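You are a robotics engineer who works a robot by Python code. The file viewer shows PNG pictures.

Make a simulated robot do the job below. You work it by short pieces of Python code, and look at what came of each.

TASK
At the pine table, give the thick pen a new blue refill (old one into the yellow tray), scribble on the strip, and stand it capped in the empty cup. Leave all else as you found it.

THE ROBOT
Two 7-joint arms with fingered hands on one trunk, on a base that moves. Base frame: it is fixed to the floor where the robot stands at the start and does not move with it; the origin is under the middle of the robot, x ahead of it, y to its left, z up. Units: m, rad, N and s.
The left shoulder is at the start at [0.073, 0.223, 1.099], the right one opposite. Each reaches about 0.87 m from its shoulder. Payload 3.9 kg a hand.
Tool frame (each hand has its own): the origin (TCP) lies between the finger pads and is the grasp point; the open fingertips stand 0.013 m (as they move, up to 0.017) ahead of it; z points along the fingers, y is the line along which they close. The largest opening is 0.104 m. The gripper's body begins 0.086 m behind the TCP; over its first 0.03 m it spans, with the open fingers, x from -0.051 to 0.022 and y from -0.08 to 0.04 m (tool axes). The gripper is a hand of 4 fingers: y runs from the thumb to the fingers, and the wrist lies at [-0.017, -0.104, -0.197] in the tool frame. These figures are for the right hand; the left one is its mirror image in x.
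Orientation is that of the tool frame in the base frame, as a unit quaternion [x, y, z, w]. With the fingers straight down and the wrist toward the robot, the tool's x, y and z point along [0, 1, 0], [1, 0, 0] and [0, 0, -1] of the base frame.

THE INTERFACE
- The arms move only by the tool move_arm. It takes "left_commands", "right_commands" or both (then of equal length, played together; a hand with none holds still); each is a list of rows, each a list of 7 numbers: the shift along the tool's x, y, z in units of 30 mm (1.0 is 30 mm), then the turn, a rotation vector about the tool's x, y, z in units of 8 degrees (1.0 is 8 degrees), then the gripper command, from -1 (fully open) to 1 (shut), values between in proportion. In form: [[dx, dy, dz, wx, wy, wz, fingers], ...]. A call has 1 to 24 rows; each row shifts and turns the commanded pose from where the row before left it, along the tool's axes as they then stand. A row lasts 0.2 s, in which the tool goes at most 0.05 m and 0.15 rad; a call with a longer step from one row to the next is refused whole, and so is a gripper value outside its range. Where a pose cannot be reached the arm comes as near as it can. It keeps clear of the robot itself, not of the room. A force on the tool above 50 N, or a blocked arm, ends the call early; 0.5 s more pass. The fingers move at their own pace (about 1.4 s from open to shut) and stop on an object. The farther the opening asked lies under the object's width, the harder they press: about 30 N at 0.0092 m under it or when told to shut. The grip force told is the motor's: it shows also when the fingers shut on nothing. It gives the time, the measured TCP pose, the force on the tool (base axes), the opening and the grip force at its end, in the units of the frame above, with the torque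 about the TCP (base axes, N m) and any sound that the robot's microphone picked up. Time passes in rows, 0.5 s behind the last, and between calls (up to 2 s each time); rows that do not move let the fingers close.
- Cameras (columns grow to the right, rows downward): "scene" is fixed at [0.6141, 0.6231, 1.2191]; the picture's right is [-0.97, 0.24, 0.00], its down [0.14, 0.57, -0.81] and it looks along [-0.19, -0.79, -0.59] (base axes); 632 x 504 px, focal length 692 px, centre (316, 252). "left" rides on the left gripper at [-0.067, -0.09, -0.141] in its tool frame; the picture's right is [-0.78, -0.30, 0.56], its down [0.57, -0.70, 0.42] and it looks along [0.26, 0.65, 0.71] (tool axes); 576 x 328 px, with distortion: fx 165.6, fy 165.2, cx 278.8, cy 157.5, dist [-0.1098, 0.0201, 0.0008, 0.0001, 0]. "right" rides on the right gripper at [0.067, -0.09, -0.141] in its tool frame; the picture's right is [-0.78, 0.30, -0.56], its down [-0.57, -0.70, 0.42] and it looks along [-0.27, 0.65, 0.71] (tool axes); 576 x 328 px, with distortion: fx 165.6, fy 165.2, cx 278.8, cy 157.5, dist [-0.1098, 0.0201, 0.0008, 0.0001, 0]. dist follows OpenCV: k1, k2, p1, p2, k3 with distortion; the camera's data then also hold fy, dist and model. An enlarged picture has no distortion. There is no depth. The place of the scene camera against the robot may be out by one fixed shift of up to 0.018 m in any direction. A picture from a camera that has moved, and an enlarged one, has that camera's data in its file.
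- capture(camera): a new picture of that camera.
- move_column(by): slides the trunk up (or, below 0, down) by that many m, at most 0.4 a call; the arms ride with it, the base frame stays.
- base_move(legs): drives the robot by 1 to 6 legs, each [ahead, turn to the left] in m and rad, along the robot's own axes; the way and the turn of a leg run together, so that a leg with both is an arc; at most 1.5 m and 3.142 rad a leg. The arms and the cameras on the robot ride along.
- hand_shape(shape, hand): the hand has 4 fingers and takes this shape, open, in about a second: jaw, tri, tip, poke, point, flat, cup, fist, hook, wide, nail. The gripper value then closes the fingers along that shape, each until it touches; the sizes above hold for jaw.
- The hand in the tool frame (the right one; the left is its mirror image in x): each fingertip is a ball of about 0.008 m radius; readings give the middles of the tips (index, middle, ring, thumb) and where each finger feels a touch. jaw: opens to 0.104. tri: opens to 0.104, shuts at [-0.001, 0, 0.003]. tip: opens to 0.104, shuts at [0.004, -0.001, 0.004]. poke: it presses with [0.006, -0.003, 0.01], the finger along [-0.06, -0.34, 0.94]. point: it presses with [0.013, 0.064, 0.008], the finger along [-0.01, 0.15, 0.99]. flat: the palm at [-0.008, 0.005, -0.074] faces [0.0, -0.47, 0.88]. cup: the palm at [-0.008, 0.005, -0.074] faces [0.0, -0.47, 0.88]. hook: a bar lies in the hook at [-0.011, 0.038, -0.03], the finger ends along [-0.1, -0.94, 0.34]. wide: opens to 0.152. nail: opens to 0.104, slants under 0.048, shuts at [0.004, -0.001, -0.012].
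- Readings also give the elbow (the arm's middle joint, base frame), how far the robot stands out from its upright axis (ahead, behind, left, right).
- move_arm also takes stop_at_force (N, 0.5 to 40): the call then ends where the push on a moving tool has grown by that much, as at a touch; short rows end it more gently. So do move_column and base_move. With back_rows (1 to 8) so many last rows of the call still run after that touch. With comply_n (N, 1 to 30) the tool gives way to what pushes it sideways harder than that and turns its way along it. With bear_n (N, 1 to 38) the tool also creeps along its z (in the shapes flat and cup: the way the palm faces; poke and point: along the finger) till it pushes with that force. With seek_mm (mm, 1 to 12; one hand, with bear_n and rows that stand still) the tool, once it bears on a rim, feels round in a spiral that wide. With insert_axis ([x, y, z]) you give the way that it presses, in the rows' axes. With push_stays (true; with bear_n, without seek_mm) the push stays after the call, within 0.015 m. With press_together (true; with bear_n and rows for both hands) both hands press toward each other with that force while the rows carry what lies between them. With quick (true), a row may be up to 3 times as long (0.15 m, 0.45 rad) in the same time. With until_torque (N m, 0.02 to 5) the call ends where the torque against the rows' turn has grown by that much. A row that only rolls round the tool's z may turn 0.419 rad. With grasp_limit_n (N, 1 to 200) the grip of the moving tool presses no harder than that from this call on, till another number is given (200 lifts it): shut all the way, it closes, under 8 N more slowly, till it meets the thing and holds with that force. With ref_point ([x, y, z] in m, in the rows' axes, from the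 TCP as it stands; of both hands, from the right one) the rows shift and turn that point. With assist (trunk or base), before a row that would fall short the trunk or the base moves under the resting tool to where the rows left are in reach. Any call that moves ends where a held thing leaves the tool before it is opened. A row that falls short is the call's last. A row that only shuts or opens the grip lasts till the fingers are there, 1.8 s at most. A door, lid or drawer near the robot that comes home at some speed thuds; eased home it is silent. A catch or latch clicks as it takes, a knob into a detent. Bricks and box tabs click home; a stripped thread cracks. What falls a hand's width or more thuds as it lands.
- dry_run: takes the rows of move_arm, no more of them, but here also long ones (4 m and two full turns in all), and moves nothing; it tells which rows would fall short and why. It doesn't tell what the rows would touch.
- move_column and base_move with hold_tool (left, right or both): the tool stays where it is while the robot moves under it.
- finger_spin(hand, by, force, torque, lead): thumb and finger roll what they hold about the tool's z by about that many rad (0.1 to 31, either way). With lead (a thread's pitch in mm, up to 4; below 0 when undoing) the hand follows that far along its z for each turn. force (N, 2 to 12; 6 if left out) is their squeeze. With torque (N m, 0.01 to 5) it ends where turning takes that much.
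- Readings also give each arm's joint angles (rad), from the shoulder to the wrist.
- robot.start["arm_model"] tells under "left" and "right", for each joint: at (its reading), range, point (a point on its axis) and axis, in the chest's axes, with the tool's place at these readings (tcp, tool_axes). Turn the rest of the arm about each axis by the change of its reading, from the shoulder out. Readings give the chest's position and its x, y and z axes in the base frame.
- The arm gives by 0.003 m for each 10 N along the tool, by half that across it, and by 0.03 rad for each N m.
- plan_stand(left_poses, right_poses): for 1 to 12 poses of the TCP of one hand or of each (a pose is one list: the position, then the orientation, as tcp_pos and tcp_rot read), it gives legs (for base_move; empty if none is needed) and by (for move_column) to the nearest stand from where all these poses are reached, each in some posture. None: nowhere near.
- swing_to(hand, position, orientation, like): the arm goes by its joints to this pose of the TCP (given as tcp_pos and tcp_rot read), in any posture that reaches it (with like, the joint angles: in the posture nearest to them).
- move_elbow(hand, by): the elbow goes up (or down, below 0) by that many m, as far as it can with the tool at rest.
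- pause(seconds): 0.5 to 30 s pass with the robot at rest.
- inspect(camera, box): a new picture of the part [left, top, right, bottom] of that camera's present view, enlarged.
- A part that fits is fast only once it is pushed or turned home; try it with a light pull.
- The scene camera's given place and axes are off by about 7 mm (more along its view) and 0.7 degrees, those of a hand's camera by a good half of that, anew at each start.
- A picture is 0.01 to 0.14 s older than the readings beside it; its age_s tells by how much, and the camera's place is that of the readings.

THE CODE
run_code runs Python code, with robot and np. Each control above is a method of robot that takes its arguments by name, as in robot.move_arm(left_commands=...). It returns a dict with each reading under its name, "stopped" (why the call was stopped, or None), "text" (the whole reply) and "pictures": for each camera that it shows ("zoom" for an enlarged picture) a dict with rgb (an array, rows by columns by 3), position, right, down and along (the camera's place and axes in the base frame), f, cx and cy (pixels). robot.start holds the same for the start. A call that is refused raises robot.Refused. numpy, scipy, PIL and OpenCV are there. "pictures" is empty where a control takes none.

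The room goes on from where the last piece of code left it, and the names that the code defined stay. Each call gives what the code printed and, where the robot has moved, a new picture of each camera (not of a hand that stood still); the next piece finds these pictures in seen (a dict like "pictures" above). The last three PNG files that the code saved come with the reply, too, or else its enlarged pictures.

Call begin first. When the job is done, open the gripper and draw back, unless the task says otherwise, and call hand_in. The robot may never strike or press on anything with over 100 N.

Request:
begin()

```text
The code runs in /workdir/runs/start0.
time: 0.0
left_tcp_pos: [0.4282, 0.2808, 0.8967]
left_tcp_rot: [0.707, 0.707, 0.001, 0.0]
left_contact_force: [0.3, -0.3, 0.0]
left_torque: [-0.01, 0.0, -0.01]
left_finger_gap: 0.1036
left_grip_force: 0.0
left_shape: jaw
left_fingertips: [[-0.0118, 0.059, 0.0027], [0.0113, 0.06, 0.0051], [0.0346, 0.0608, 0.0002], [0.0001, -0.0601, 0.0016]]
left_joint angles: [0.147, -0.122, 0.112, 2.51, -0.082, -1.988, -0.154]
left_elbow: [0.1397, 0.1886, 0.8202]
right_tcp_pos: [0.5919, -0.1264, 0.8893]
right_tcp_rot: [0.706, 0.708, 0.0, 0.0]
right_contact_force: [0.1, 0.5, -0.8]
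right_torque: [0.01, -0.01, 0.02]
right_finger_gap: 0.1034
right_grip_force: 0.0
right_shape: jaw
right_fingertips: [[0.0123, 0.0594, 0.003], [-0.0113, 0.0601, 0.0034], [-0.0347, 0.0588, 0.0001], [-0.0009, -0.0594, 0.0015]]
right_joint angles: [0.599, 0.557, -0.527, 2.005, 0.387, -1.67, 0.817]
right_elbow: [0.2634, -0.3422, 0.9088]
trunk travel left (down, up): [-0.551, 0.389]
robot x, y, heading: [0.0015, -0.0013, -0.005]
stands out: [0.67, 0.235, 0.336, 0.419]
chest position: [0.0007, -0.0002, 1.0979]
chest axes: [[1.0, 0.0, -0.0001], [0.0, 1.0, 0.0], [0.0001, 0.0, 1.0]]
at 0 s; pictures: scene, right, left
```

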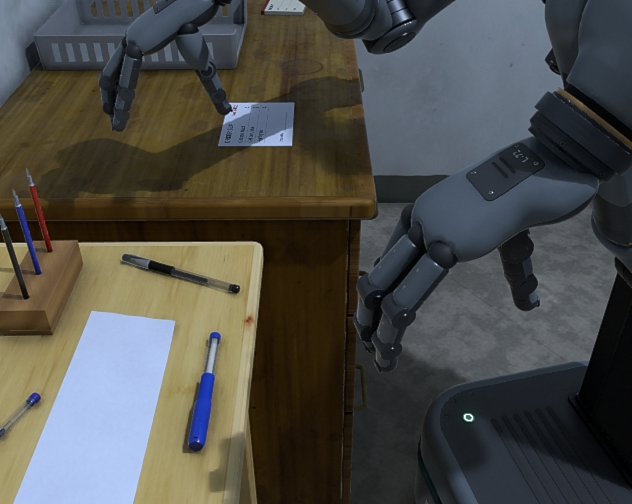

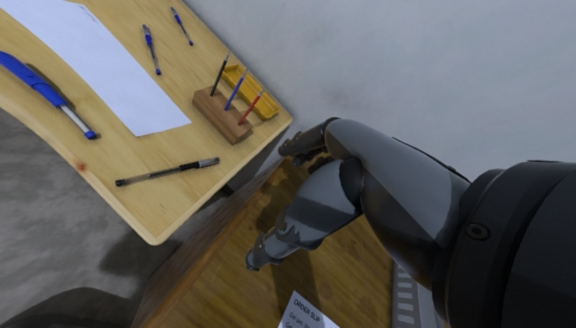

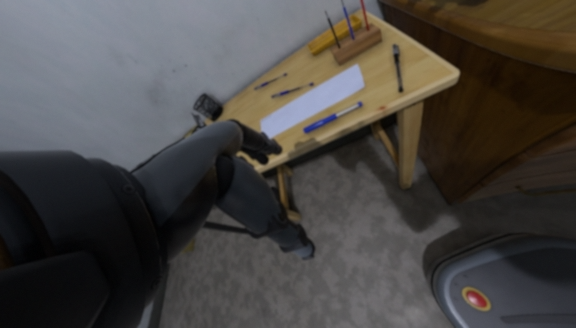

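```python
import json
print(robot.start.keys())
for k,v in robot.start['pictures'].items():
    print(k,{a:(b if a!='rgb' else b.shape) for a,b in v.items()})
print(robot.start['arm_model'])
from PIL import Image
def save(p,name):
    Image.fromarray(np.asarray(p['rgb'] if isinstance(p,dict) else p).astype(np.uint8)).save(name)
r=robot.inspect(camera='scene',box=[140,310,290,470]); save(r['pictures']['zoom'],'a.png')
print({a:(b if a!='rgb' else b.shape) for a,b in r['pictures']['zoom'].items()})
r=robot.inspect(camera='scene',box=[0,150,200,350]); save(r['pictures']['zoom'],'b.png')
r=robot.inspect(camera='left',box=[170,0,470,180]); save(r['pictures']['zoom'],'c.png')
```

```text
dict_keys(['stopped', 'text', 'time', 'left_tcp_pos', 'left_tcp_rot', 'left_contact_force', 'left_torque', 'left_finger_gap', 'left_grip_force', 'left_shape', 'left_fingertips', 'left_joint angles', 'left_elbow', 'right_tcp_pos', 'right_tcp_rot', 'right_contact_force', 'right_torque', 'right_finger_gap', 'right_grip_force', 'right_shape', 'right_fingertips', 'right_joint angles', 'right_elbow', 'trunk travel left (down, up)', 'robot x, y, heading', 'stands out', 'chest position', 'chest axes', 'pictures', 'arm_model'])
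scene {'position': array([0.6141, 0.6231, 1.2191]), 'right': array([-0.9712,  0.2381,  0.    ]), 'down': array([ 0.1394,  0.5685, -0.8108]), 'along': array([-0.193 , -0.7875, -0.5854]), 'f': 692.4, 'cx': 316.0, 'cy': 252.0, 'age_s': 0.097, 'rgb': (504, 632, 3)}
right {'position': array([ 0.5027, -0.0607,  1.0313]), 'right': array([ 0.297 , -0.7751,  0.5577]), 'down': array([-0.7005, -0.5738, -0.4244]), 'along': array([ 0.6489, -0.2646, -0.7133]), 'f': 165.6, 'cx': 278.8, 'cy': 157.5, 'fy': 165.2, 'dist': array([-1.098e-01,  2.010e-02,  8.000e-04,  1.000e-04,  0.000e+00]), 'model': 'radial', 'age_s': 0.041, 'rgb': (328, 576, 3)}
left {'position': array([0.3375, 0.213 , 1.0374]), 'right': array([-0.2958, -0.7769, -0.5558]), 'down': array([-0.7018,  0.5715, -0.4253]), 'along': array([ 0.648 ,  0.2643, -0.7144]), 'f': 165.6, 'cx': 278.8, 'cy': 157.5, 'fy': 165.2, 'dist': array([-1.098e-01,  2.010e-02,  8.000e-04,  1.000e-04,  0.000e+00]), 'model': 'radial', 'age_s': 0.038, 'rgb': (328, 576, 3)}
{'left': {'at': [0.14608, -0.12182, 0.11153, 2.50909, -0.08186, -1.98758, -0.15411], 'range': [[-1.15192, 2.96706], [-0.40143, 2.56563], [-2.56563, 2.56563], [0.03491, 2.51327], [-2.86234, 2.86234], [-2.00713, 2.00713], [-3.00197, 3.00197]], 'point': [[0.0698, 0.1535, 0.0001], [0.0728, 0.223, 0.0003], [0.0844, 0.2122, -0.085], [0.1408, 0.1891, -0.2803], [0.219, 0.2038, -0.2], [0.3222, 0.2971, -0.0048], [0.3553, 0.2971, -0.0487]], 'axis': [[0.0, -0.9553, -0.2955], [0.9893, -0.043, 0.1392], [-0.133, 0.1243, 0.9833], [0.0509, -0.9899, 0.1321], [-0.4779, -0.1403, -0.8671], [0.1225, -0.9882, 0.0924], [-0.602, 0.0, 0.7985]], 'slides': [False, False, False, False, False, False, False], 'tcp': [0.4267, 0.2803, -0.2013], 'tool_axes': [[0.0001, 1.0, 0.0], [1.0, -0.0001, 0.0002], [0.0002, 0.0, -1.0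]]}, 'right': {'at': [0.59795, 0.55711, -0.52761, 2.00469, 0.38781, -1.66976, 0.81612], 'range': [[-1.15192, 2.96706], [-0.40143, 2.56563], [-2.56563, 2.56563], [0.03491, 2.51327], [-2.86234, 2.86234], [-2.00713, 2.00713], [-3.00197, 3.00197]], 'point': [[0.0698, -0.1535, 0.0001], [0.0814, -0.222, 0.0035], [0.1286, -0.2636, -0.0562], [0.2623, -0.3434, -0.189], [0.3397, -0.2699, -0.1516], [0.4878, -0.1439, -0.0113], [0.5209, -0.1439, -0.0552]], 'axis': [[0.0, -0.9553, 0.2955], [-0.8264, -0.1664, -0.5379], [0.5445, -0.4792, -0.6884], [0.2923, -0.6608, 0.6913], [0.4843, 0.7256, 0.4888], [0.5825, -0.6843, 0.4387], [0.6018, 0.0002, -0.7987]], 'slides': [False, False, False, False, False, False, False], 'tcp': [0.5922, -0.1271, -0.2078], 'tool_axes': [[-0.0009, 1.0, -0.0005], [1.0, 0.0009, 0.0], [0.0, -0.0005, -1.0]]}}
{'position': array([0.6141, 0.6231, 1.2191]), 'right': array([-0.9712,  0.2381,  0.    ]), 'down': array([ 0.1394,  0.5685, -0.8108]), 'along': array([-0.193 , -0.7875, -0.5854]), 'f': 2180.9, 'cx': 634.1, 'cy': -182.7, 'age_s': 0.097, 'rgb': (504, 632, 3)}
at 0 s; pictures: a.png, b.png, c.png
```

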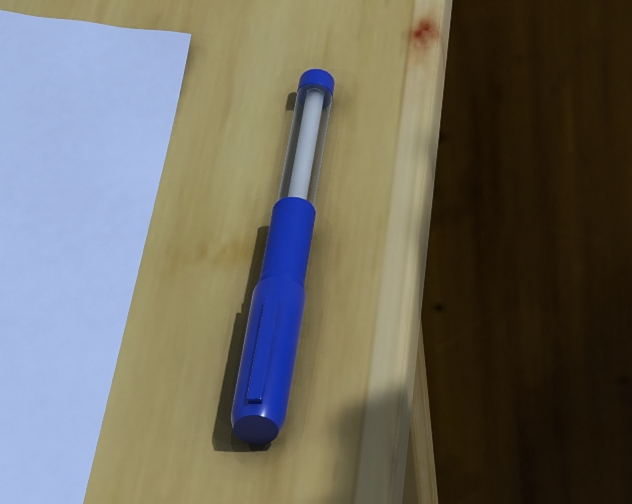

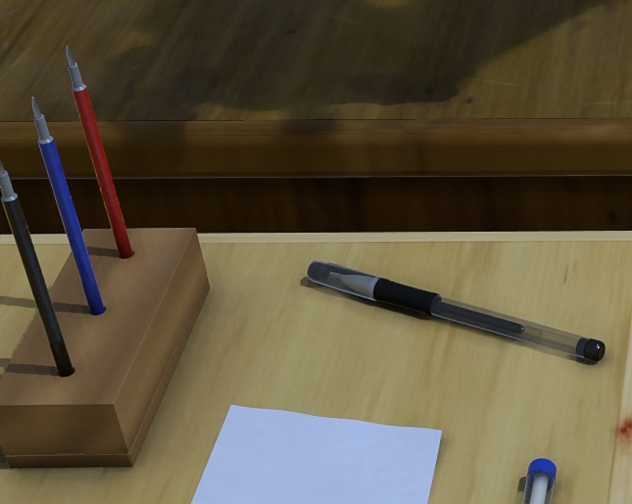

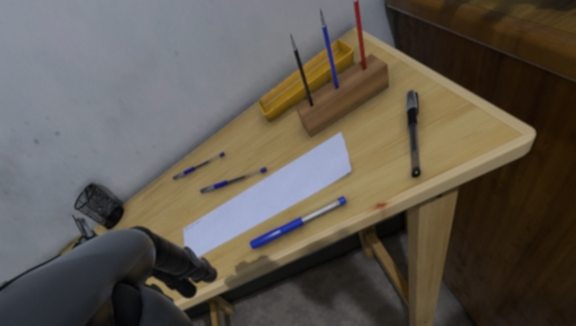

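```python
import cv2
from scipy.spatial.transform import Rotation as Rot
np.set_printoptions(precision=4,suppress=True,linewidth=160)
def ray(p,u,v):
    if p.get('dist') is not None:
        K=np.array([[p['f'],0,p['cx']],[0,p.get('fy',p['f']),p['cy']],[0,0,1]])
        x,y=cv2.undistortPointsIter(np.array([[[u,v]]],float),K,np.array(p['dist']),None,None,(3,100,1e-9))[0,0]
    else:
        x=(u-p['cx'])/p['f'];y=(v-p['cy'])/p.get('fy',p['f'])
    d=x*np.array(p['right'])+y*np.array(p['down'])+np.array(p['along'])
    return np.array(p['position']),d/np.linalg.norm(d)
def onz(p,u,v,z):
    o,d=ray(p,u,v);return o+d*(z-o[2])/d[2]
def proj(p,X):
    X=np.array(X)-p['position'];x=X@p['right']/(X@p['along']);y=X@p['down']/(X@p['along'])
    if p.get('dist') is not None:
        k1,k2,p1,p2,k3=p['dist'];r2=x*x+y*y;s=1+k1*r2+k2*r2*r2+k3*r2**3
        x,y=x*s+2*p1*x*y+p2*(r2+2*x*x),y*s+p1*(r2+2*y*y)+2*p2*x*y
    return np.array([p['cx']+p['f']*x,p['cy']+p.get('fy',p['f'])*y])
def tri(obs):
    A=np.zeros((3,3));b=np.zeros(3);rs=[ray(*o) for o in obs]
    for o,d in rs:
        M=np.eye(3)-np.outer(d,d);A+=M;b+=M@o
    X=np.linalg.solve(A,b)
    return X,np.array([np.linalg.norm(np.cross(X-o,d)) for o,d in rs])
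S0=robot.start['pictures']
for nm,a,b,c in [('plug',(215,336),(93,135),(359,104)),('blacktail',(237,289),(119,183),(400,89)),('corner',(260,245),(156,242),(458,72)),('redtip',(27,169),(263,90),None),('bluetip',(13,190),(246,69),None),('papercorner',(175,320),(135,136),(365,86)),('papercorner2',(92,311),(191,122),(359,64))]:
    obs=[(S0['scene'],*a),(S0['right'],*b)]
    if c: obs.append((S0['left'],*c))
    print(nm,tri(obs),tri(obs[:2]))
r=robot.inspect(camera='right',box=[0,0,300,200]); save(r['pictures']['zoom'],'a.png')
r=robot.inspect(camera='scene',box=[200,85,320,165]); save(r['pictures']['zoom'],'b.png')
r=robot.inspect(camera='left',box=[160,70,280,170]); save(r['pictures']['zoom'],'c.png')
```

```text
plug (array([0.5853, 0.1071, 0.7507]), array([0.0052, 0.0053, 0.0017])) (array([0.5856, 0.1085, 0.7503]), array([0.0051, 0.0051]))
blacktail (array([0.5525, 0.0341, 0.7492]), array([0.0058, 0.007 , 0.0033])) (array([0.552 , 0.0352, 0.7464]), array([0.0061, 0.0061]))
corner (array([ 0.5128, -0.0523,  0.7425]), array([0.0058, 0.0069, 0.0034])) (array([ 0.5118, -0.0524,  0.7386]), array([0.0059, 0.0059]))
redtip (array([ 0.7504, -0.0479,  0.8738]), array([0.0025, 0.0025])) (array([ 0.7504, -0.0479,  0.8738]), array([0.0025, 0.0025]))
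bluetip (array([ 0.7599, -0.0047,  0.8767]), array([0.0009, 0.0009])) (array([ 0.7599, -0.0047,  0.8767]), array([0.0009, 0.0009]))
papercorner (array([0.6207, 0.0689, 0.7476]), array([0.0066, 0.0065, 0.0042])) (array([0.6216, 0.072 , 0.7466]), array([0.006, 0.006]))
papercorner2 (array([0.7065, 0.026 , 0.7407]), array([0.0049, 0.0049, 0.0058])) (array([0.7081, 0.03  , 0.741 ]), array([0.0035, 0.0035]))
at 0 s; pictures: a.png, b.png, c.png
```

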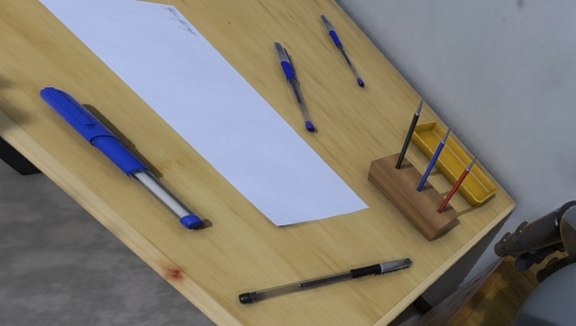

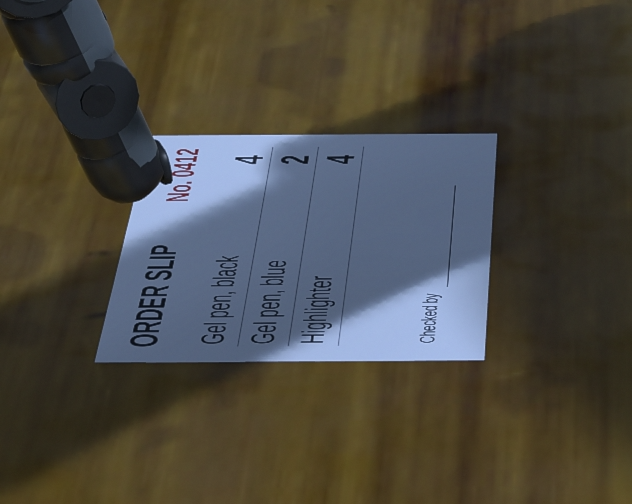

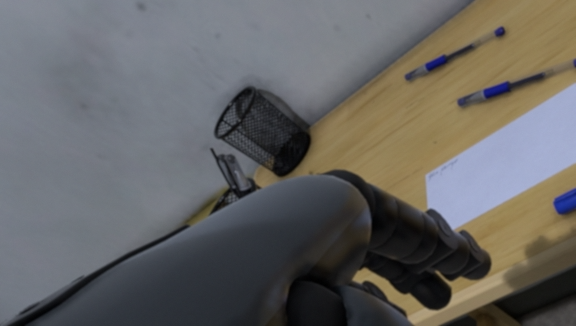

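```python
for nm,uv in [('corner',(260,245)),('edge near',(243,500)),('edge far',(80,243)),('plug',(215,336)),('capend',(196,446)),('pap1',(175,320)),('pap2',(92,311)),('pap3',(133,503)),('blk',(52,334))]:
    print(nm,onz(S0['scene'],*uv,0.74))
for nm,uv in [('cup',(219,113)),('far corner',(359,16)),('corner',(458,72)),('pap',(267,124)),('capend',(306,133)),('plug',(359,110))]:
    print('L',nm,onz(S0['left'],*uv,0.74))
ST={'r':robot.start}
GR={'left':-1.0,'right':-1.0}
def upd(r):
    ST['r']=r;return r
def pose(h):
    r=ST['r'];return np.array(r[h+'_tcp_pos'],float),Rot.from_quat(r[h+'_tcp_rot']).as_matrix()
def rd(t=0.5):
    return upd(robot.pause(seconds=t))
def mkrows(p0,R0,p1,R1,g,step=0.03,astep=0.12,n=None):
    p0=np.array(p0,float);p1=np.array(p1,float)
    w=Rot.from_matrix(R0.T@R1).as_rotvec()
    if n is None: n=int(max(1,np.ceil(np.linalg.norm(p1-p0)/step),np.ceil(np.linalg.norm(w)/astep)))
    rows=[];R=R0.copy()
    for i in range(n):
        d=R.T@(p1-p0)/n
        rows.append([*map(float,d/0.03),*map(float,w/n/np.radians(8)),float(g)])
        R=R@Rot.from_rotvec(w/n).as_matrix()
    return rows
def brief(r,hs=('left','right')):
    for h in hs:
        print(h,'p',np.array(r[h+'_tcp_pos']),'q',np.array(r[h+'_tcp_rot']),'F',r[h+'_contact_force'],'T',r[h+'_torque'],'gap',r[h+'_finger_gap'],'gf',r[h+'_grip_force'])
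    if r.get('stopped'): print('STOPPED',r['stopped'])
    for l in r['text'].split('\n'):
        if any(w in l.lower() for w in ('sound','heard','touch','click','thud','short')): print('  >',l)
def goto(h,p=None,R=None,g=None,step=0.03,astep=0.12,quiet=False,**kw):
    p0,R0=pose(h)
    if p is None:p=p0
    if R is None:R=R0
    if g is not None: GR[h]=g
    rows=mkrows(p0,R0,p,R,GR[h],step,astep)
    for i in range(0,len(rows),24):
        r=upd(robot.move_arm(**{h+'_commands':rows[i:i+24]},**kw))
        if r['stopped']:break
    p1,R1=pose(h)
    if not quiet or r['stopped']:
        brief(r,(h,));print('  err mm',(p1-p)*1000,'deg',np.degrees(Rot.from_matrix(R1@R.T).magnitude()).round(2))
    return r
def dry(h,p,R):
    p0,R0=pose(h)
    rows=mkrows(p0,R0,p,R,GR[h],0.045,0.14)
    if len(rows)>24: rows=mkrows(p0,R0,p,R,GR[h],n=24)
    r=robot.dry_run(**{h+'_commands':rows});return r
def frame(z,y):
    z=np.array(z,float);z/=np.linalg.norm(z);y=np.array(y,float);y-=z*(y@z);y/=np.linalg.norm(y)
    return np.column_stack([np.cross(y,z),y,z])
def Rz(d):return Rot.from_euler('z',d,degrees=True).as_matrix()
def Rx(d):return Rot.from_euler('x',d,degrees=True).as_matrix()
def Ry(d):return Rot.from_euler('y',d,degrees=True).as_matrix()
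DOWN=frame([0,0,-1],[1,0,0])
def q(R):return [float(x) for x in Rot.from_matrix(R).as_quat()]
def zoom(cam,box,name=None):
    p=robot.inspect(camera=cam,box=[int(round(b)) for b in box])['pictures']['zoom']
    if name:save(p,name)
    return p
def cap(cam):
    return robot.capture(camera=cam)['pictures'][cam]
print(dry('left',[0.55,0.40,1.0],DOWN)['text'])
```

```text
corner [ 0.5179 -0.0513  0.74  ]
edge near [0.5918 0.29   0.74  ]
edge far [ 0.7276 -0.107   0.74  ]
plug [0.59   0.0953 0.74  ]
capend [0.6226 0.2284 0.74  ]
pap1 [0.6274 0.0611 0.74  ]
pap2 [0.7115 0.0257 0.74  ]
pap3 [0.6763 0.272  0.74  ]
blk [0.7504 0.0529 0.74  ]
L cup [1.0596 0.512  0.74  ]
L far corner [ 0.9054 -0.1313  0.74  ]
L corner [ 0.5174 -0.0584  0.74  ]
L pap [0.7485 0.3159 0.74  ]
L capend [0.6193 0.2333 0.74  ]
L plug [0.5808 0.1113 0.74  ]
every row is in reach
left fingertips at the last pose, as now bent (base frame): [[0.608, 0.388, 0.997], [0.609, 0.411, 0.996], [0.609, 0.435, 1.0], [0.489, 0.4, 0.999]]
at 0 s; pictures: scene
```

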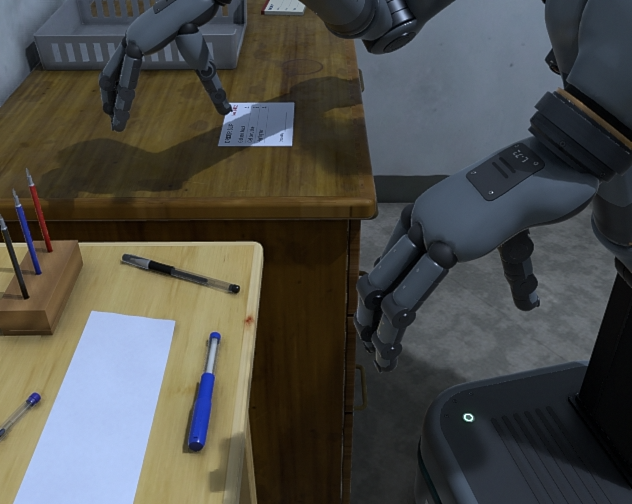

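```python
r=goto('left',[0.55,0.33,1.0],Rz(35)@DOWN)
P1=cap('left')
z=zoom('left',[200,20,500,190],'a.png')
```

```text
left p [0.5503 0.3294 1.0013] q [ 0.462  0.887 -0.001  0.001] F [-0.1, 0.5, -0.3] T [0.01, 0.0, -0.02] gap 0.1036 gf 0.0
  err mm [ 0.3 -0.6  1.3] deg 0.16
at 2 s; pictures: scene, left, a.png
```

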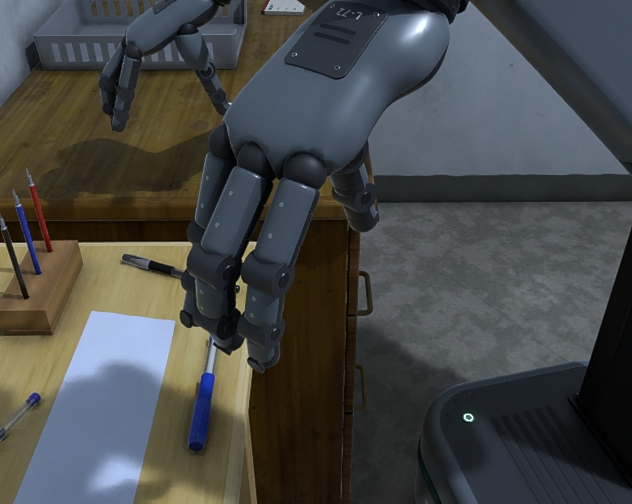

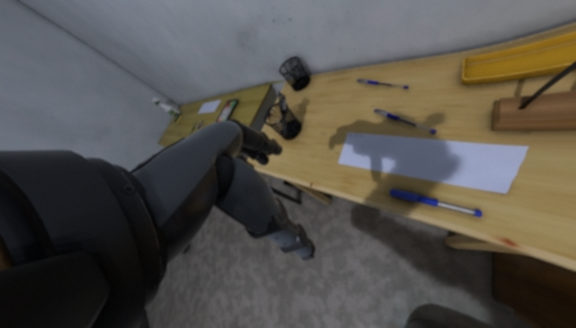

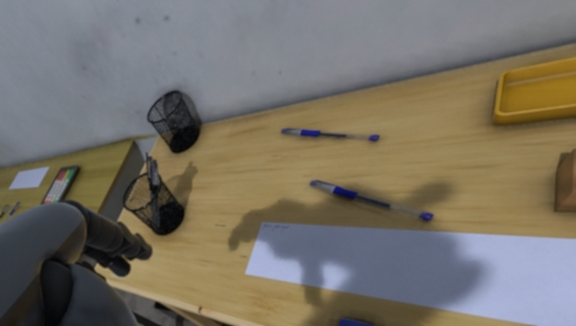

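```python
for nm,uv in [('cup far base',(301,83)),('cup near base',(289,130)),('tray l-near',(464,84)),('tray l-far',(465,58)),('blk',(492,129)),('papA',(349,134)),('papB',(339,163)),('papC',(509,192)),('papD',(528,147)),('capend',(391,193)),('plug',(481,213)),('edge',(330,194)),('edge',(520,255)),('faredge',(320,74)),('faredge',(480,48))]:
    print('L',nm,onz(P1,*uv,0.74))
z=zoom('left',[250,45,350,145],'a.png')
z=zoom('left',[376,20,576,150],'b.png')
z=zoom('left',[380,170,500,235],'c.png')
```

```text
L cup far base [1.0703 0.5235 0.74  ]
L cup near base [0.8345 0.5345 0.74  ]
L tray l-near [0.8785 0.0597 0.74  ]
L tray l-far [0.9618 0.0401 0.74  ]
L blk [0.7501 0.0469 0.74  ]
L papA [0.7816 0.3251 0.74  ]
L papB [0.6949 0.3483 0.74  ]
L papC [0.6265 0.0568 0.74  ]
L papD [0.7069 0.02   0.74  ]
L capend [0.6187 0.2308 0.74  ]
L plug [0.5882 0.0943 0.74  ]
L edge [0.6108 0.3652 0.74  ]
L edge [0.5341 0.0715 0.74  ]
L faredge [1.0849 0.4401 0.74  ]
L faredge [0.981  0.0119 0.74  ]
at 2 s; pictures: a.png, b.png, c.png
```

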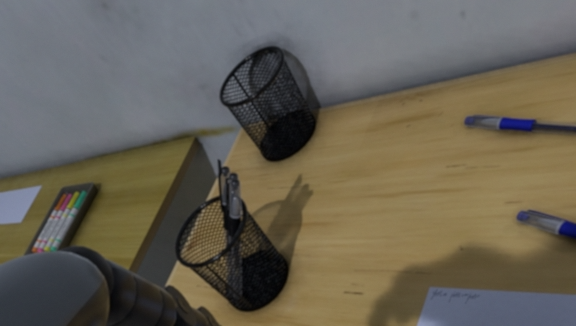

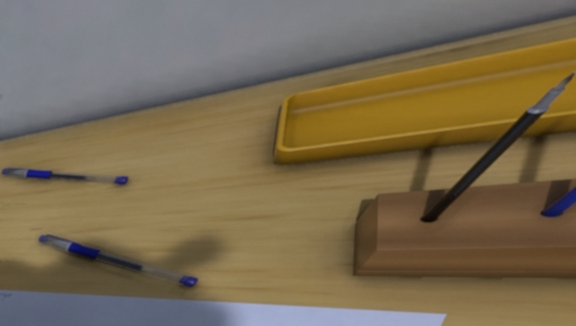

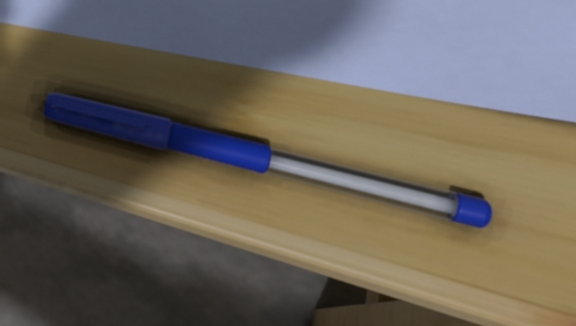

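```python
print('scene cam in left pic',proj(P1,[0.6141,0.6231,1.2191]),(np.array([0.6141,0.6231,1.2191])-P1['position'])@P1['along'])
for z in (0.76,0.8,0.84): print(z,'desk corner',onz(S0['scene'],375,205,z),onz(S0['scene'],100,197,z),onz(S0['scene'],355,40,z))
print('slip',tri([(S0['scene'],218,146),(S0['right'],294,291)]))
print('desk floor corner',onz(S0['left'],450,203,0))
for z in (0.2,0.25,0.3):print(z,'base',onz(S0['scene'],468,417,z),onz(S0['scene'],425,430,z),onz(S0['scene'],450,390,z),onz(S0['left'],432,270,z),onz(S0['left'],476,298,z))
print('leg foot',onz(S0['left'],405,186,0))
z=zoom('scene',[185,325,245,385],'a.png')
r=goto('left',[0.50,0.36,1.0],Rz(20)@DOWN@Rx(20))
P2=cap('left')
save(cv2.resize(P2['rgb'],None,fx=2,fy=2,interpolation=cv2.INTER_CUBIC),'b.png')
```

```text
scene cam in left pic [56.5758 95.5426] 0.2188352799999999
0.76 desk corner [ 0.3672 -0.0744  0.76  ] [ 0.7013 -0.1761  0.76  ] [ 0.2187 -0.668   0.76  ]
0.8 desk corner [ 0.3887 -0.0137  0.8   ] [ 0.6937 -0.1065  0.8   ] [ 0.2531 -0.5555  0.8   ]
0.84 desk corner [0.4102 0.0471 0.84  ] [ 0.6861 -0.0368  0.84  ] [ 0.2876 -0.443   0.84  ]
slip (array([ 0.5291, -0.2922,  0.7518]), array([0.0077, 0.0077]))
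desk floor corner [ 0.3955 -0.1111  0.    ]
0.2 base [ 0.1259 -0.1619  0.2   ] [ 0.2161 -0.1521  0.2   ] [ 0.1323 -0.2338  0.2   ] [0.2284 0.1543 0.2   ] [0.1349 0.1027 0.2   ]
0.25 base [ 0.1499 -0.1234  0.25  ] [ 0.2356 -0.1141  0.25  ] [ 0.1559 -0.1918  0.25  ] [0.2349 0.1578 0.25  ] [0.147  0.1093 0.25  ]
0.3 base [ 0.1738 -0.0849  0.3   ] [ 0.2551 -0.0761  0.3   ] [ 0.1796 -0.1497  0.3   ] [0.2414 0.1613 0.3   ] [0.1591 0.1159 0.3   ]
leg foot [ 0.5682 -0.0073  0.    ]
left p [0.4971 0.3608 0.9987] q [ 0.563  0.808 -0.141 -0.101] F [-0.9, -0.5, 0.8] T [-0.03, 0.03, -0.01] gap 0.1036 gf 0.1
  err mm [-2.9  0.8 -1.3] deg 0.34
at 3 s; pictures: scene, left, a.png, b.png
```

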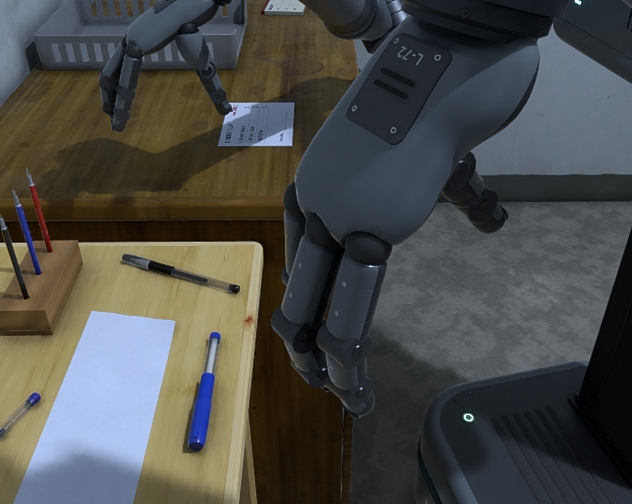

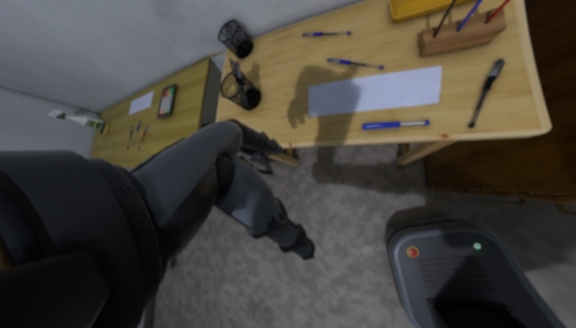

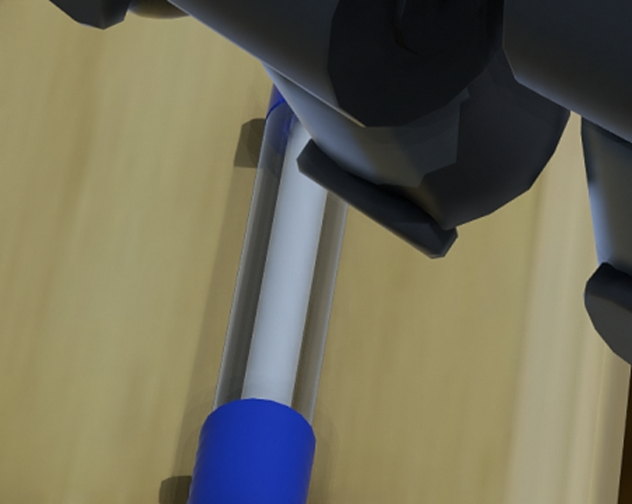

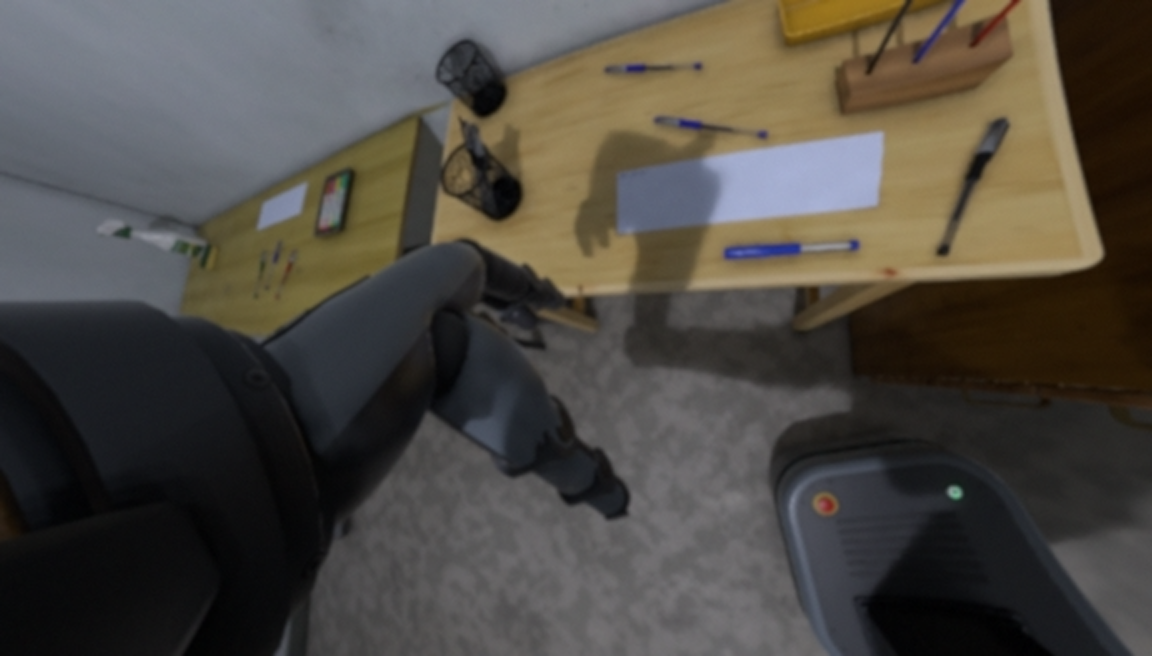

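```python
z=zoom('scene',[185,320,245,380],'a.png')
r=goto('right',[0.46,-0.2,1.0],DOWN)
r=goto('left',[0.40,0.36,1.0],Rz(75)@DOWN)
P3=cap('left')
save(cv2.resize(P3['rgb'],None,fx=2,fy=2,interpolation=cv2.INTER_CUBIC),'b.png')
```

```text
right p [ 0.4672 -0.197   0.9957] q [0.707 0.707 0.    0.   ] F [-0.3, -0.5, 0.3] T [0.01, -0.02, 0.02] gap 0.1038 gf 0.0
  > right hand out of reach, approached as far as the arm can: row 7 (row 7: joint 4, 6 at its end (1 is at the shoulder); short by 0.009 m and 0.0 rad)
  err mm [ 7.2  3.  -4.3] deg 0.0
left p [0.4001 0.3592 0.9999] q [ 0.132  0.991 -0.003  0.001] F [1.2, 0.1, -0.1] T [0.0, 0.03, -0.03] gap 0.1036 gf 0.1
  err mm [ 0.1 -0.8 -0.1] deg 0.4
at 7 s; pictures: scene, right, left, a.png, b.png
```

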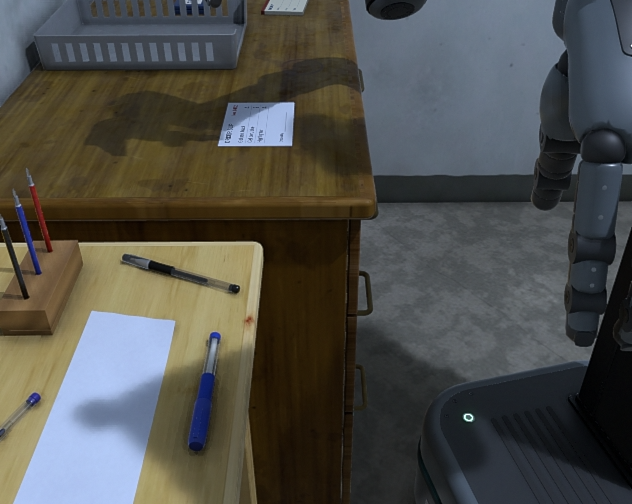

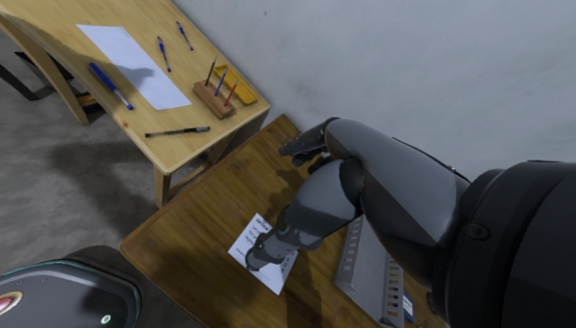

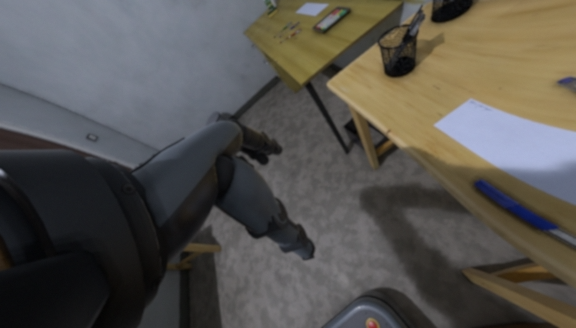

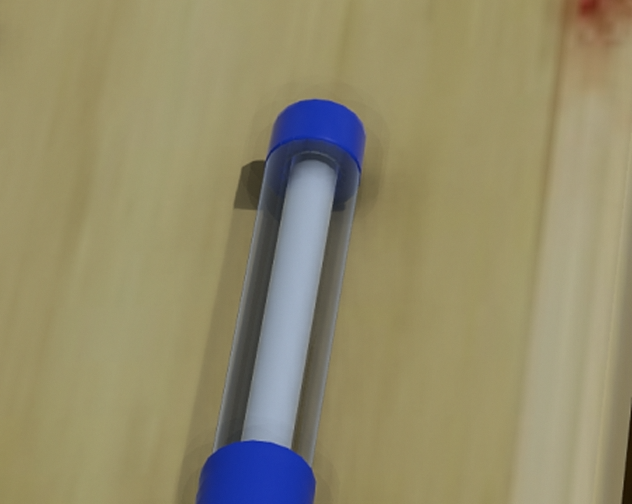

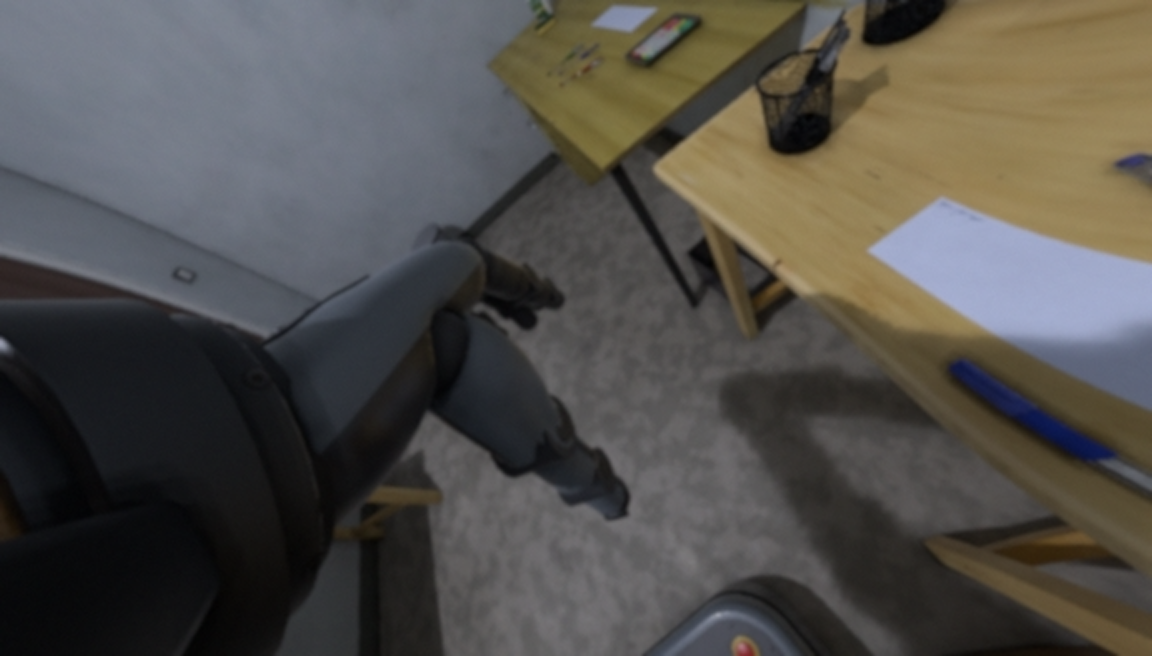

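```python
print('leg at left',onz(P3,220,248,0))
TH=-12.3
FW=np.array([np.cos(np.radians(TH)),np.sin(np.radians(TH)),0]);LF=np.array([-FW[1],FW[0],0]);UP=np.array([0,0,1.])
def T(a,b,z):return a*FW+b*LF+z*UP
def Ti(p):return np.array([p@FW,p@LF,p[2]])
TD=Rz(TH)@DOWN
r=goto('left',[0.46,0.25,0.97],DOWN)
r=upd(robot.base_move(legs=[[0,0.895],[0.335,0],[0,-0.895+np.radians(TH)+0.005]]))
print(r['text'])
```

```text
leg at left [-0.7113  1.1223  0.    ]
left p [0.4104 0.3428 0.9952] q [ 0.225  0.974 -0.002 -0.003] F [0.0, 0.3, 0.3] T [-0.01, -0.03, -0.02] gap 0.1036 gf 0.0
  > left hand out of reach, approached as far as the arm can: row 2 (row 2: joint 1, 4 at its end (1 is at the shoulder); short by 0.004 m and 0.052 rad)
  err mm [-49.6  92.8  25.2] deg 63.99
time: 15.5
left_tcp_pos: [0.6819, 0.514, 0.9949]
left_tcp_rot: [0.324, 0.946, -0.001, -0.002]
left_contact_force: [0.2, -0.2, 0.1]
left_torque: [-0.03, -0.02, 0.0]
left_finger_gap: 0.1036
left_grip_force: 0.1
left_shape: jaw
left_fingertips: [[-0.0118, 0.059, 0.0027], [0.0113, 0.06, 0.0051], [0.0346, 0.0608, 0.0002], [0.0001, -0.0601, 0.0016]]
left_joint angles: [-0.897, 1.892, 1.086, 2.515, 1.344, -1.745, 2.075]
left_elbow: [0.3976, 0.7262, 1.1992]
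right_tcp_pos: [0.6272, -0.0259, 0.995]
right_tcp_rot: [0.776, 0.631, 0.001, 0.0]
right_contact_force: [0.2, -0.6, -0.2]
right_torque: [0.0, 0.0, 0.0]
right_finger_gap: 0.1038
right_grip_force: 0.0
right_shape: jaw
right_fingertips: [[0.0123, 0.0594, 0.003], [-0.0113, 0.0601, 0.0034], [-0.0351, 0.0607, -0.0003], [-0.0009, -0.0594, 0.0015]]
right_joint angles: [0.489, 0.789, -0.185, 2.512, 0.745, -2.005, 0.894]
right_elbow: [0.3486, -0.1865, 0.9352]
trunk travel left (down, up): [-0.551, 0.389]
robot x, y, heading: [0.2114, 0.2626, -0.209]
stands out: [0.544, 0.242, 0.57, 0.486]
chest position: [0.2105, 0.2624, 1.0975]
chest axes: [[0.9788, -0.205, 0.0], [0.205, 0.9788, -0.0004], [0.0001, 0.0004, 1.0]]
at 15 s; pictures: scene, right, left
```

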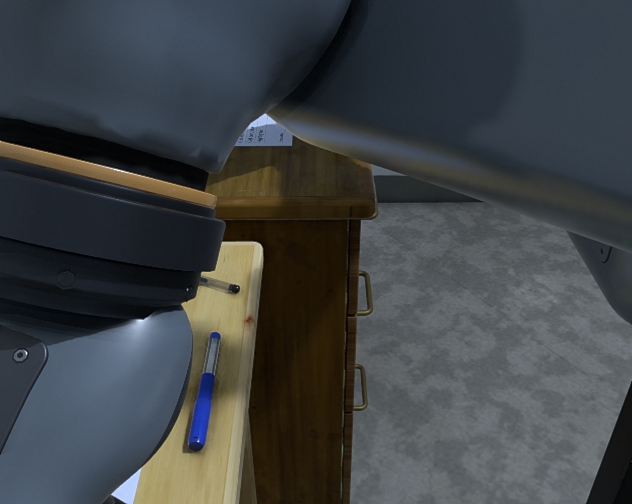

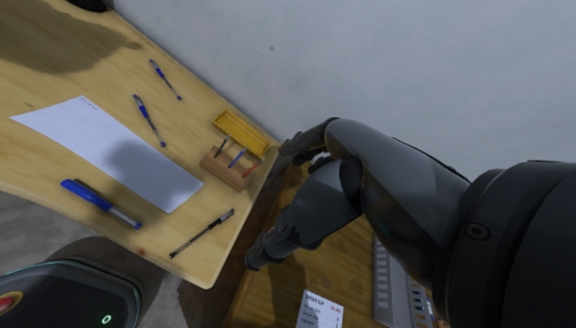

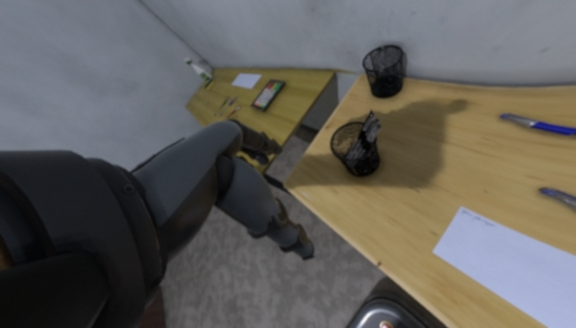

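```python
from scipy.optimize import least_squares
AM=robot.start['arm_model']
def chest():
    r=ST['r'];return np.array(r['chest position'],float),np.array(r['chest axes'],float).T
def fk_local(h,qj):
    m=AM[h];R=np.eye(3);t=np.zeros(3);pts=[]
    for i in range(7):
        pt=np.array(m['point'][i]);ax=np.array(m['axis'][i]);ax=ax/np.linalg.norm(ax)
        pts.append(R@pt+t)
        Ri=Rot.from_rotvec(ax*(qj[i]-m['at'][i])).as_matrix()
        t=R@(pt-Ri@pt)+t;R=R@Ri
    return R@np.array(m['tcp'])+t,R@np.array(m['tool_axes']).T,pts
def fk(h,qj,dz=0,ch=None):
    c,C=ch or chest();p,R,pts=fk_local(h,qj);c=c+dz*UP
    return c+C@p,C@R,[c+C@x for x in pts]
for h in ('left','right'):
    p,R,pts=fk(h,ST['r'][h+'_joint angles']);p0,R0=pose(h);print(p-p0,Rot.from_matrix(R@R0.T).magnitude(),pts[3],ST['r'][h+'_elbow'])
def ik(h,p,R,q0=None,dz=0,ch=None,w=0.002):
    rg=np.array(AM[h]['range']);lo,hi=rg[:,0]+0.02,rg[:,1]-0.02
    if q0 is None:q0=ST['r'][h+'_joint angles']
    q0=np.clip(q0,lo+1e-3,hi-1e-3);mid=(lo+hi)/2;hw=(hi-lo)/2
    def f(x):
        pp,RR,pts=fk(h,x,dz,ch)
        return np.r_[(pp-p),0.2*Rot.from_matrix(RR@R.T).as_rotvec(),w*((x-mid)/hw)**3,w*0.2*(x-q0)]
    s=least_squares(f,q0,bounds=(lo,hi),xtol=1e-6,ftol=1e-8)
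    e=f(s.x);return s.x,np.linalg.norm(e[:6]),np.min(np.minimum(s.x-rg[:,0],rg[:,1]-s.x)),Ti(fk(h,s.x,dz,ch)[2][3])
QN={'left':np.array([0.6,0.55,0.5,2.0,-0.38,-1.6,-0.8]),'right':np.array([0.6,0.55,-0.5,2.0,0.38,-1.6,0.8])}
def upR(yaw): # right hand, pen (tool x) up, z yawed left of the table's depth
    z=Rz(yaw)@FW;return np.column_stack([UP,np.cross(z,UP),z])
for dz in (0,0.1,0.2,0.3):
    print('dz',dz)
    for nm,h,p,R in [('pick','right',T(0.555,0.26,0.755),TD),('hold45','right',T(0.62,0.32,0.84),upR(45)),('hold70','right',T(0.62,0.32,0.84),upR(70)),('top','left',T(0.62,0.32,0.93),Rz(-35)@TD),('tophi','left',T(0.62,0.32,1.06),Rz(-35)@TD),('refill','left',T(0.744,0.156,0.86),Rz(-35)@TD)]:
        x,e,m,el=ik(h,p,R,QN[h],dz);print('  ',nm,x.round(2),round(e,4),round(m,2),el.round(2))
```

```text
[-0.0004  0.0001 -0.0012] 0.0021029966000011796 [0.3977 0.7276 1.1991] [0.3976, 0.7262, 1.1992]
[-0.0004  0.0002  0.    ] 0.00206069938180059 [ 0.348  -0.1861  0.9345] [0.3486, -0.1865, 0.9352]
dz 0
   pick [-0.12  0.18 -0.85  2.22 -0.43 -1.55  0.75] 0.0 0.29 [0.2  0.05 0.81]
   hold45 [-0.41  0.11 -0.7   1.94 -1.57 -0.44  2.98] 0.0187 0.02 [0.12 0.07 0.82]
   hold70 [-0.37  0.21 -0.64  2.09  0.04 -0.1   1.5 ] 0.0 0.42 [0.13 0.04 0.82]
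   top [ 0.83  0.85 -0.79  2.37  0.85 -1.48  0.81] 0.0 0.14 [0.44 0.7  0.99]
   tophi [ 1.33  1.09 -0.81  2.32  1.36 -1.41  0.91] 0.0 0.19 [0.45 0.71 1.14]
   refill [ 1.08  0.27 -1.02  1.53  0.67 -1.26  0.71] 0.0 0.67 [0.5  0.53 0.98]
dz 0.1
   pick [-0.07  0.4  -0.95  2.02 -0.38 -1.31  1.05] 0.0 0.49 [ 0.22 -0.01  0.92]
   hold45 [-0.27  0.28 -0.8   1.94  1.57  0.62  0.02] 0.0 0.57 [0.16 0.02 0.92]
   hold70 [-0.28  0.31 -0.67  1.89  0.79  0.11  0.87] 0.0 0.62 [0.16 0.01 0.92]
   top [ 0.41  0.54 -0.74  2.26  0.43 -1.49  0.51] 0.0 0.25 [0.36 0.65 0.97]
   tophi [ 0.95  0.92 -0.8   2.38  0.98 -1.46  0.86] 0.0 0.13 [0.45 0.71 1.13]
   refill [ 0.9   0.18 -1.04  1.38  0.49 -1.1   0.65] 0.0 0.58 [0.47 0.51 1.03]
dz 0.2
   pick [ 0.    0.43 -1.06  1.71 -0.42 -1.07  1.29] 0.0 0.8 [ 0.24 -0.02  1.02]
   hold45 [-0.14  0.21 -0.89  1.51  1.27  0.77  0.45] 0.0 0.61 [0.2  0.04 1.01]
   hold70 [-0.05  0.39 -0.91  1.48  0.84  0.5   1.  ] 0.0 0.79 [ 0.23 -0.01  1.02]
   top [ 0.17  0.39 -0.75  2.08  0.22 -1.29  0.32] 0.0 0.43 [0.29 0.61 1.03]
   tophi [ 0.53  0.64 -0.76  2.31  0.55 -1.5   0.62] 0.0 0.2 [0.39 0.67 1.1 ]
   refill [ 0.82  0.08 -1.12  1.13  0.4  -0.87  0.65] 0.0 0.48 [0.44 0.49 1.11]
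dz 0.3
   pick [ 0.06  0.32 -1.11  1.28 -0.55 -0.83  1.52] 0.0 0.73 [0.25 0.01 1.12]
   hold45 [ 0.13  0.01 -1.08  0.79  1.23  1.08  0.86] 0.0 0.41 [0.27 0.1  1.11]
   hold70 [ 0.21  0.17 -1.18  0.77  0.87  0.91  1.26] 0.0 0.57 [0.3  0.06 1.12]
   top [ 0.09  0.34 -0.79  1.83  0.14 -1.01  0.27] 0.0 0.68 [0.27 0.6  1.12]
   tophi [ 0.22  0.41 -0.74  2.14  0.26 -1.36  0.35] 0.0 0.37 [0.31 0.62 1.14]
   refill [ 0.87 -0.1  -1.35  0.62  0.49 -0.51  0.71] 0.0 0.3 [0.43 0.44 1.21]
at 15 s; pictures: none, as the robot has not moved
```

```python
r=upd(robot.move_column(by=0.17))
def swing(h,p,R,q0=None):
    x,e,m,el=ik(h,p,R,QN[h] if q0 is None else q0)
    print('ik',x.round(2),round(e,4),round(m,2),el.round(2))
    assert e<0.004
    r=upd(robot.swing_to(hand=h,position=[float(v) for v in p],orientation=q(R),like=[float(v) for v in x]))
    brief(r,(h,));print(r[h+'_joint angles']);return r
r=swing('left',T(0.55,0.58,1.05),TD)
r=swing('right',T(0.555,0.26,0.90),TD)
print(ST['r']['chest position'])
```

```text
ik [ 0.19 -0.38  0.17  2.49 -0.32 -1.97 -0.41] 0.0127 0.02 [0.29 0.42 1.01]
Traceback (most recent call last):
  File "code10", line 9, in <module>
    r=swing('left',T(0.55,0.58,1.05),TD)
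  File "code10", line 6, in swing
    assert e<0.004
           ^^^^^^^
AssertionError
at 18 s; pictures: scene, right, left
```

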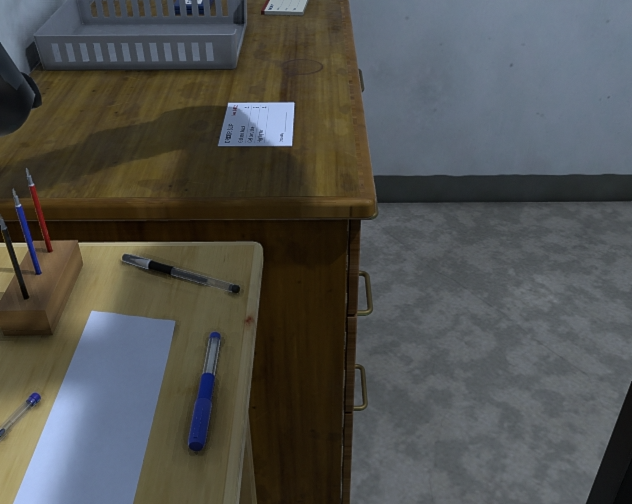

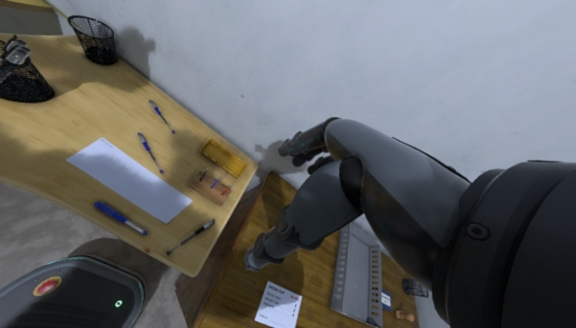

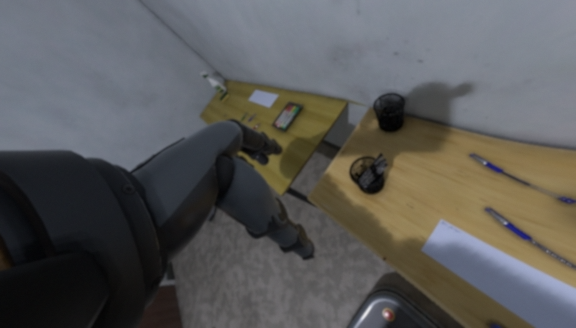

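```python
r=swing('left',T(0.60,0.55,0.98),Rz(-15)@TD)
r=swing('right',T(0.555,0.26,0.90),TD)
print(ST['r']['chest position'])
```

```text
ik [-0.15  0.57 -0.12  2.43  0.47 -1.46  0.23] 0.0 0.09 [0.2  0.68 1.02]
left p [0.7031 0.4113 0.9789] q [ 0.853  0.522  0.    -0.001] F [0.5, 0.0, -0.9] T [0.02, -0.01, 0.0] gap 0.1036 gf 0.2
[-0.15, 0.586, -0.131, 2.424, 0.473, -1.449, 0.246]
ik [-0.13  0.25 -0.86  2.18 -0.42 -1.48  0.82] 0.0 0.33 [0.2  0.03 0.98]
right p [0.5963 0.1367 0.8993] q [0.777 0.63  0.    0.003] F [0.4, -0.2, -0.6] T [0.02, -0.02, 0.01] gap 0.1039 gf 0.1
[-0.133, 0.236, -0.864, 2.176, -0.426, -1.473, 0.808]
[0.2116, 0.2626, 1.269]
at 23 s; pictures: scene, right, left
```

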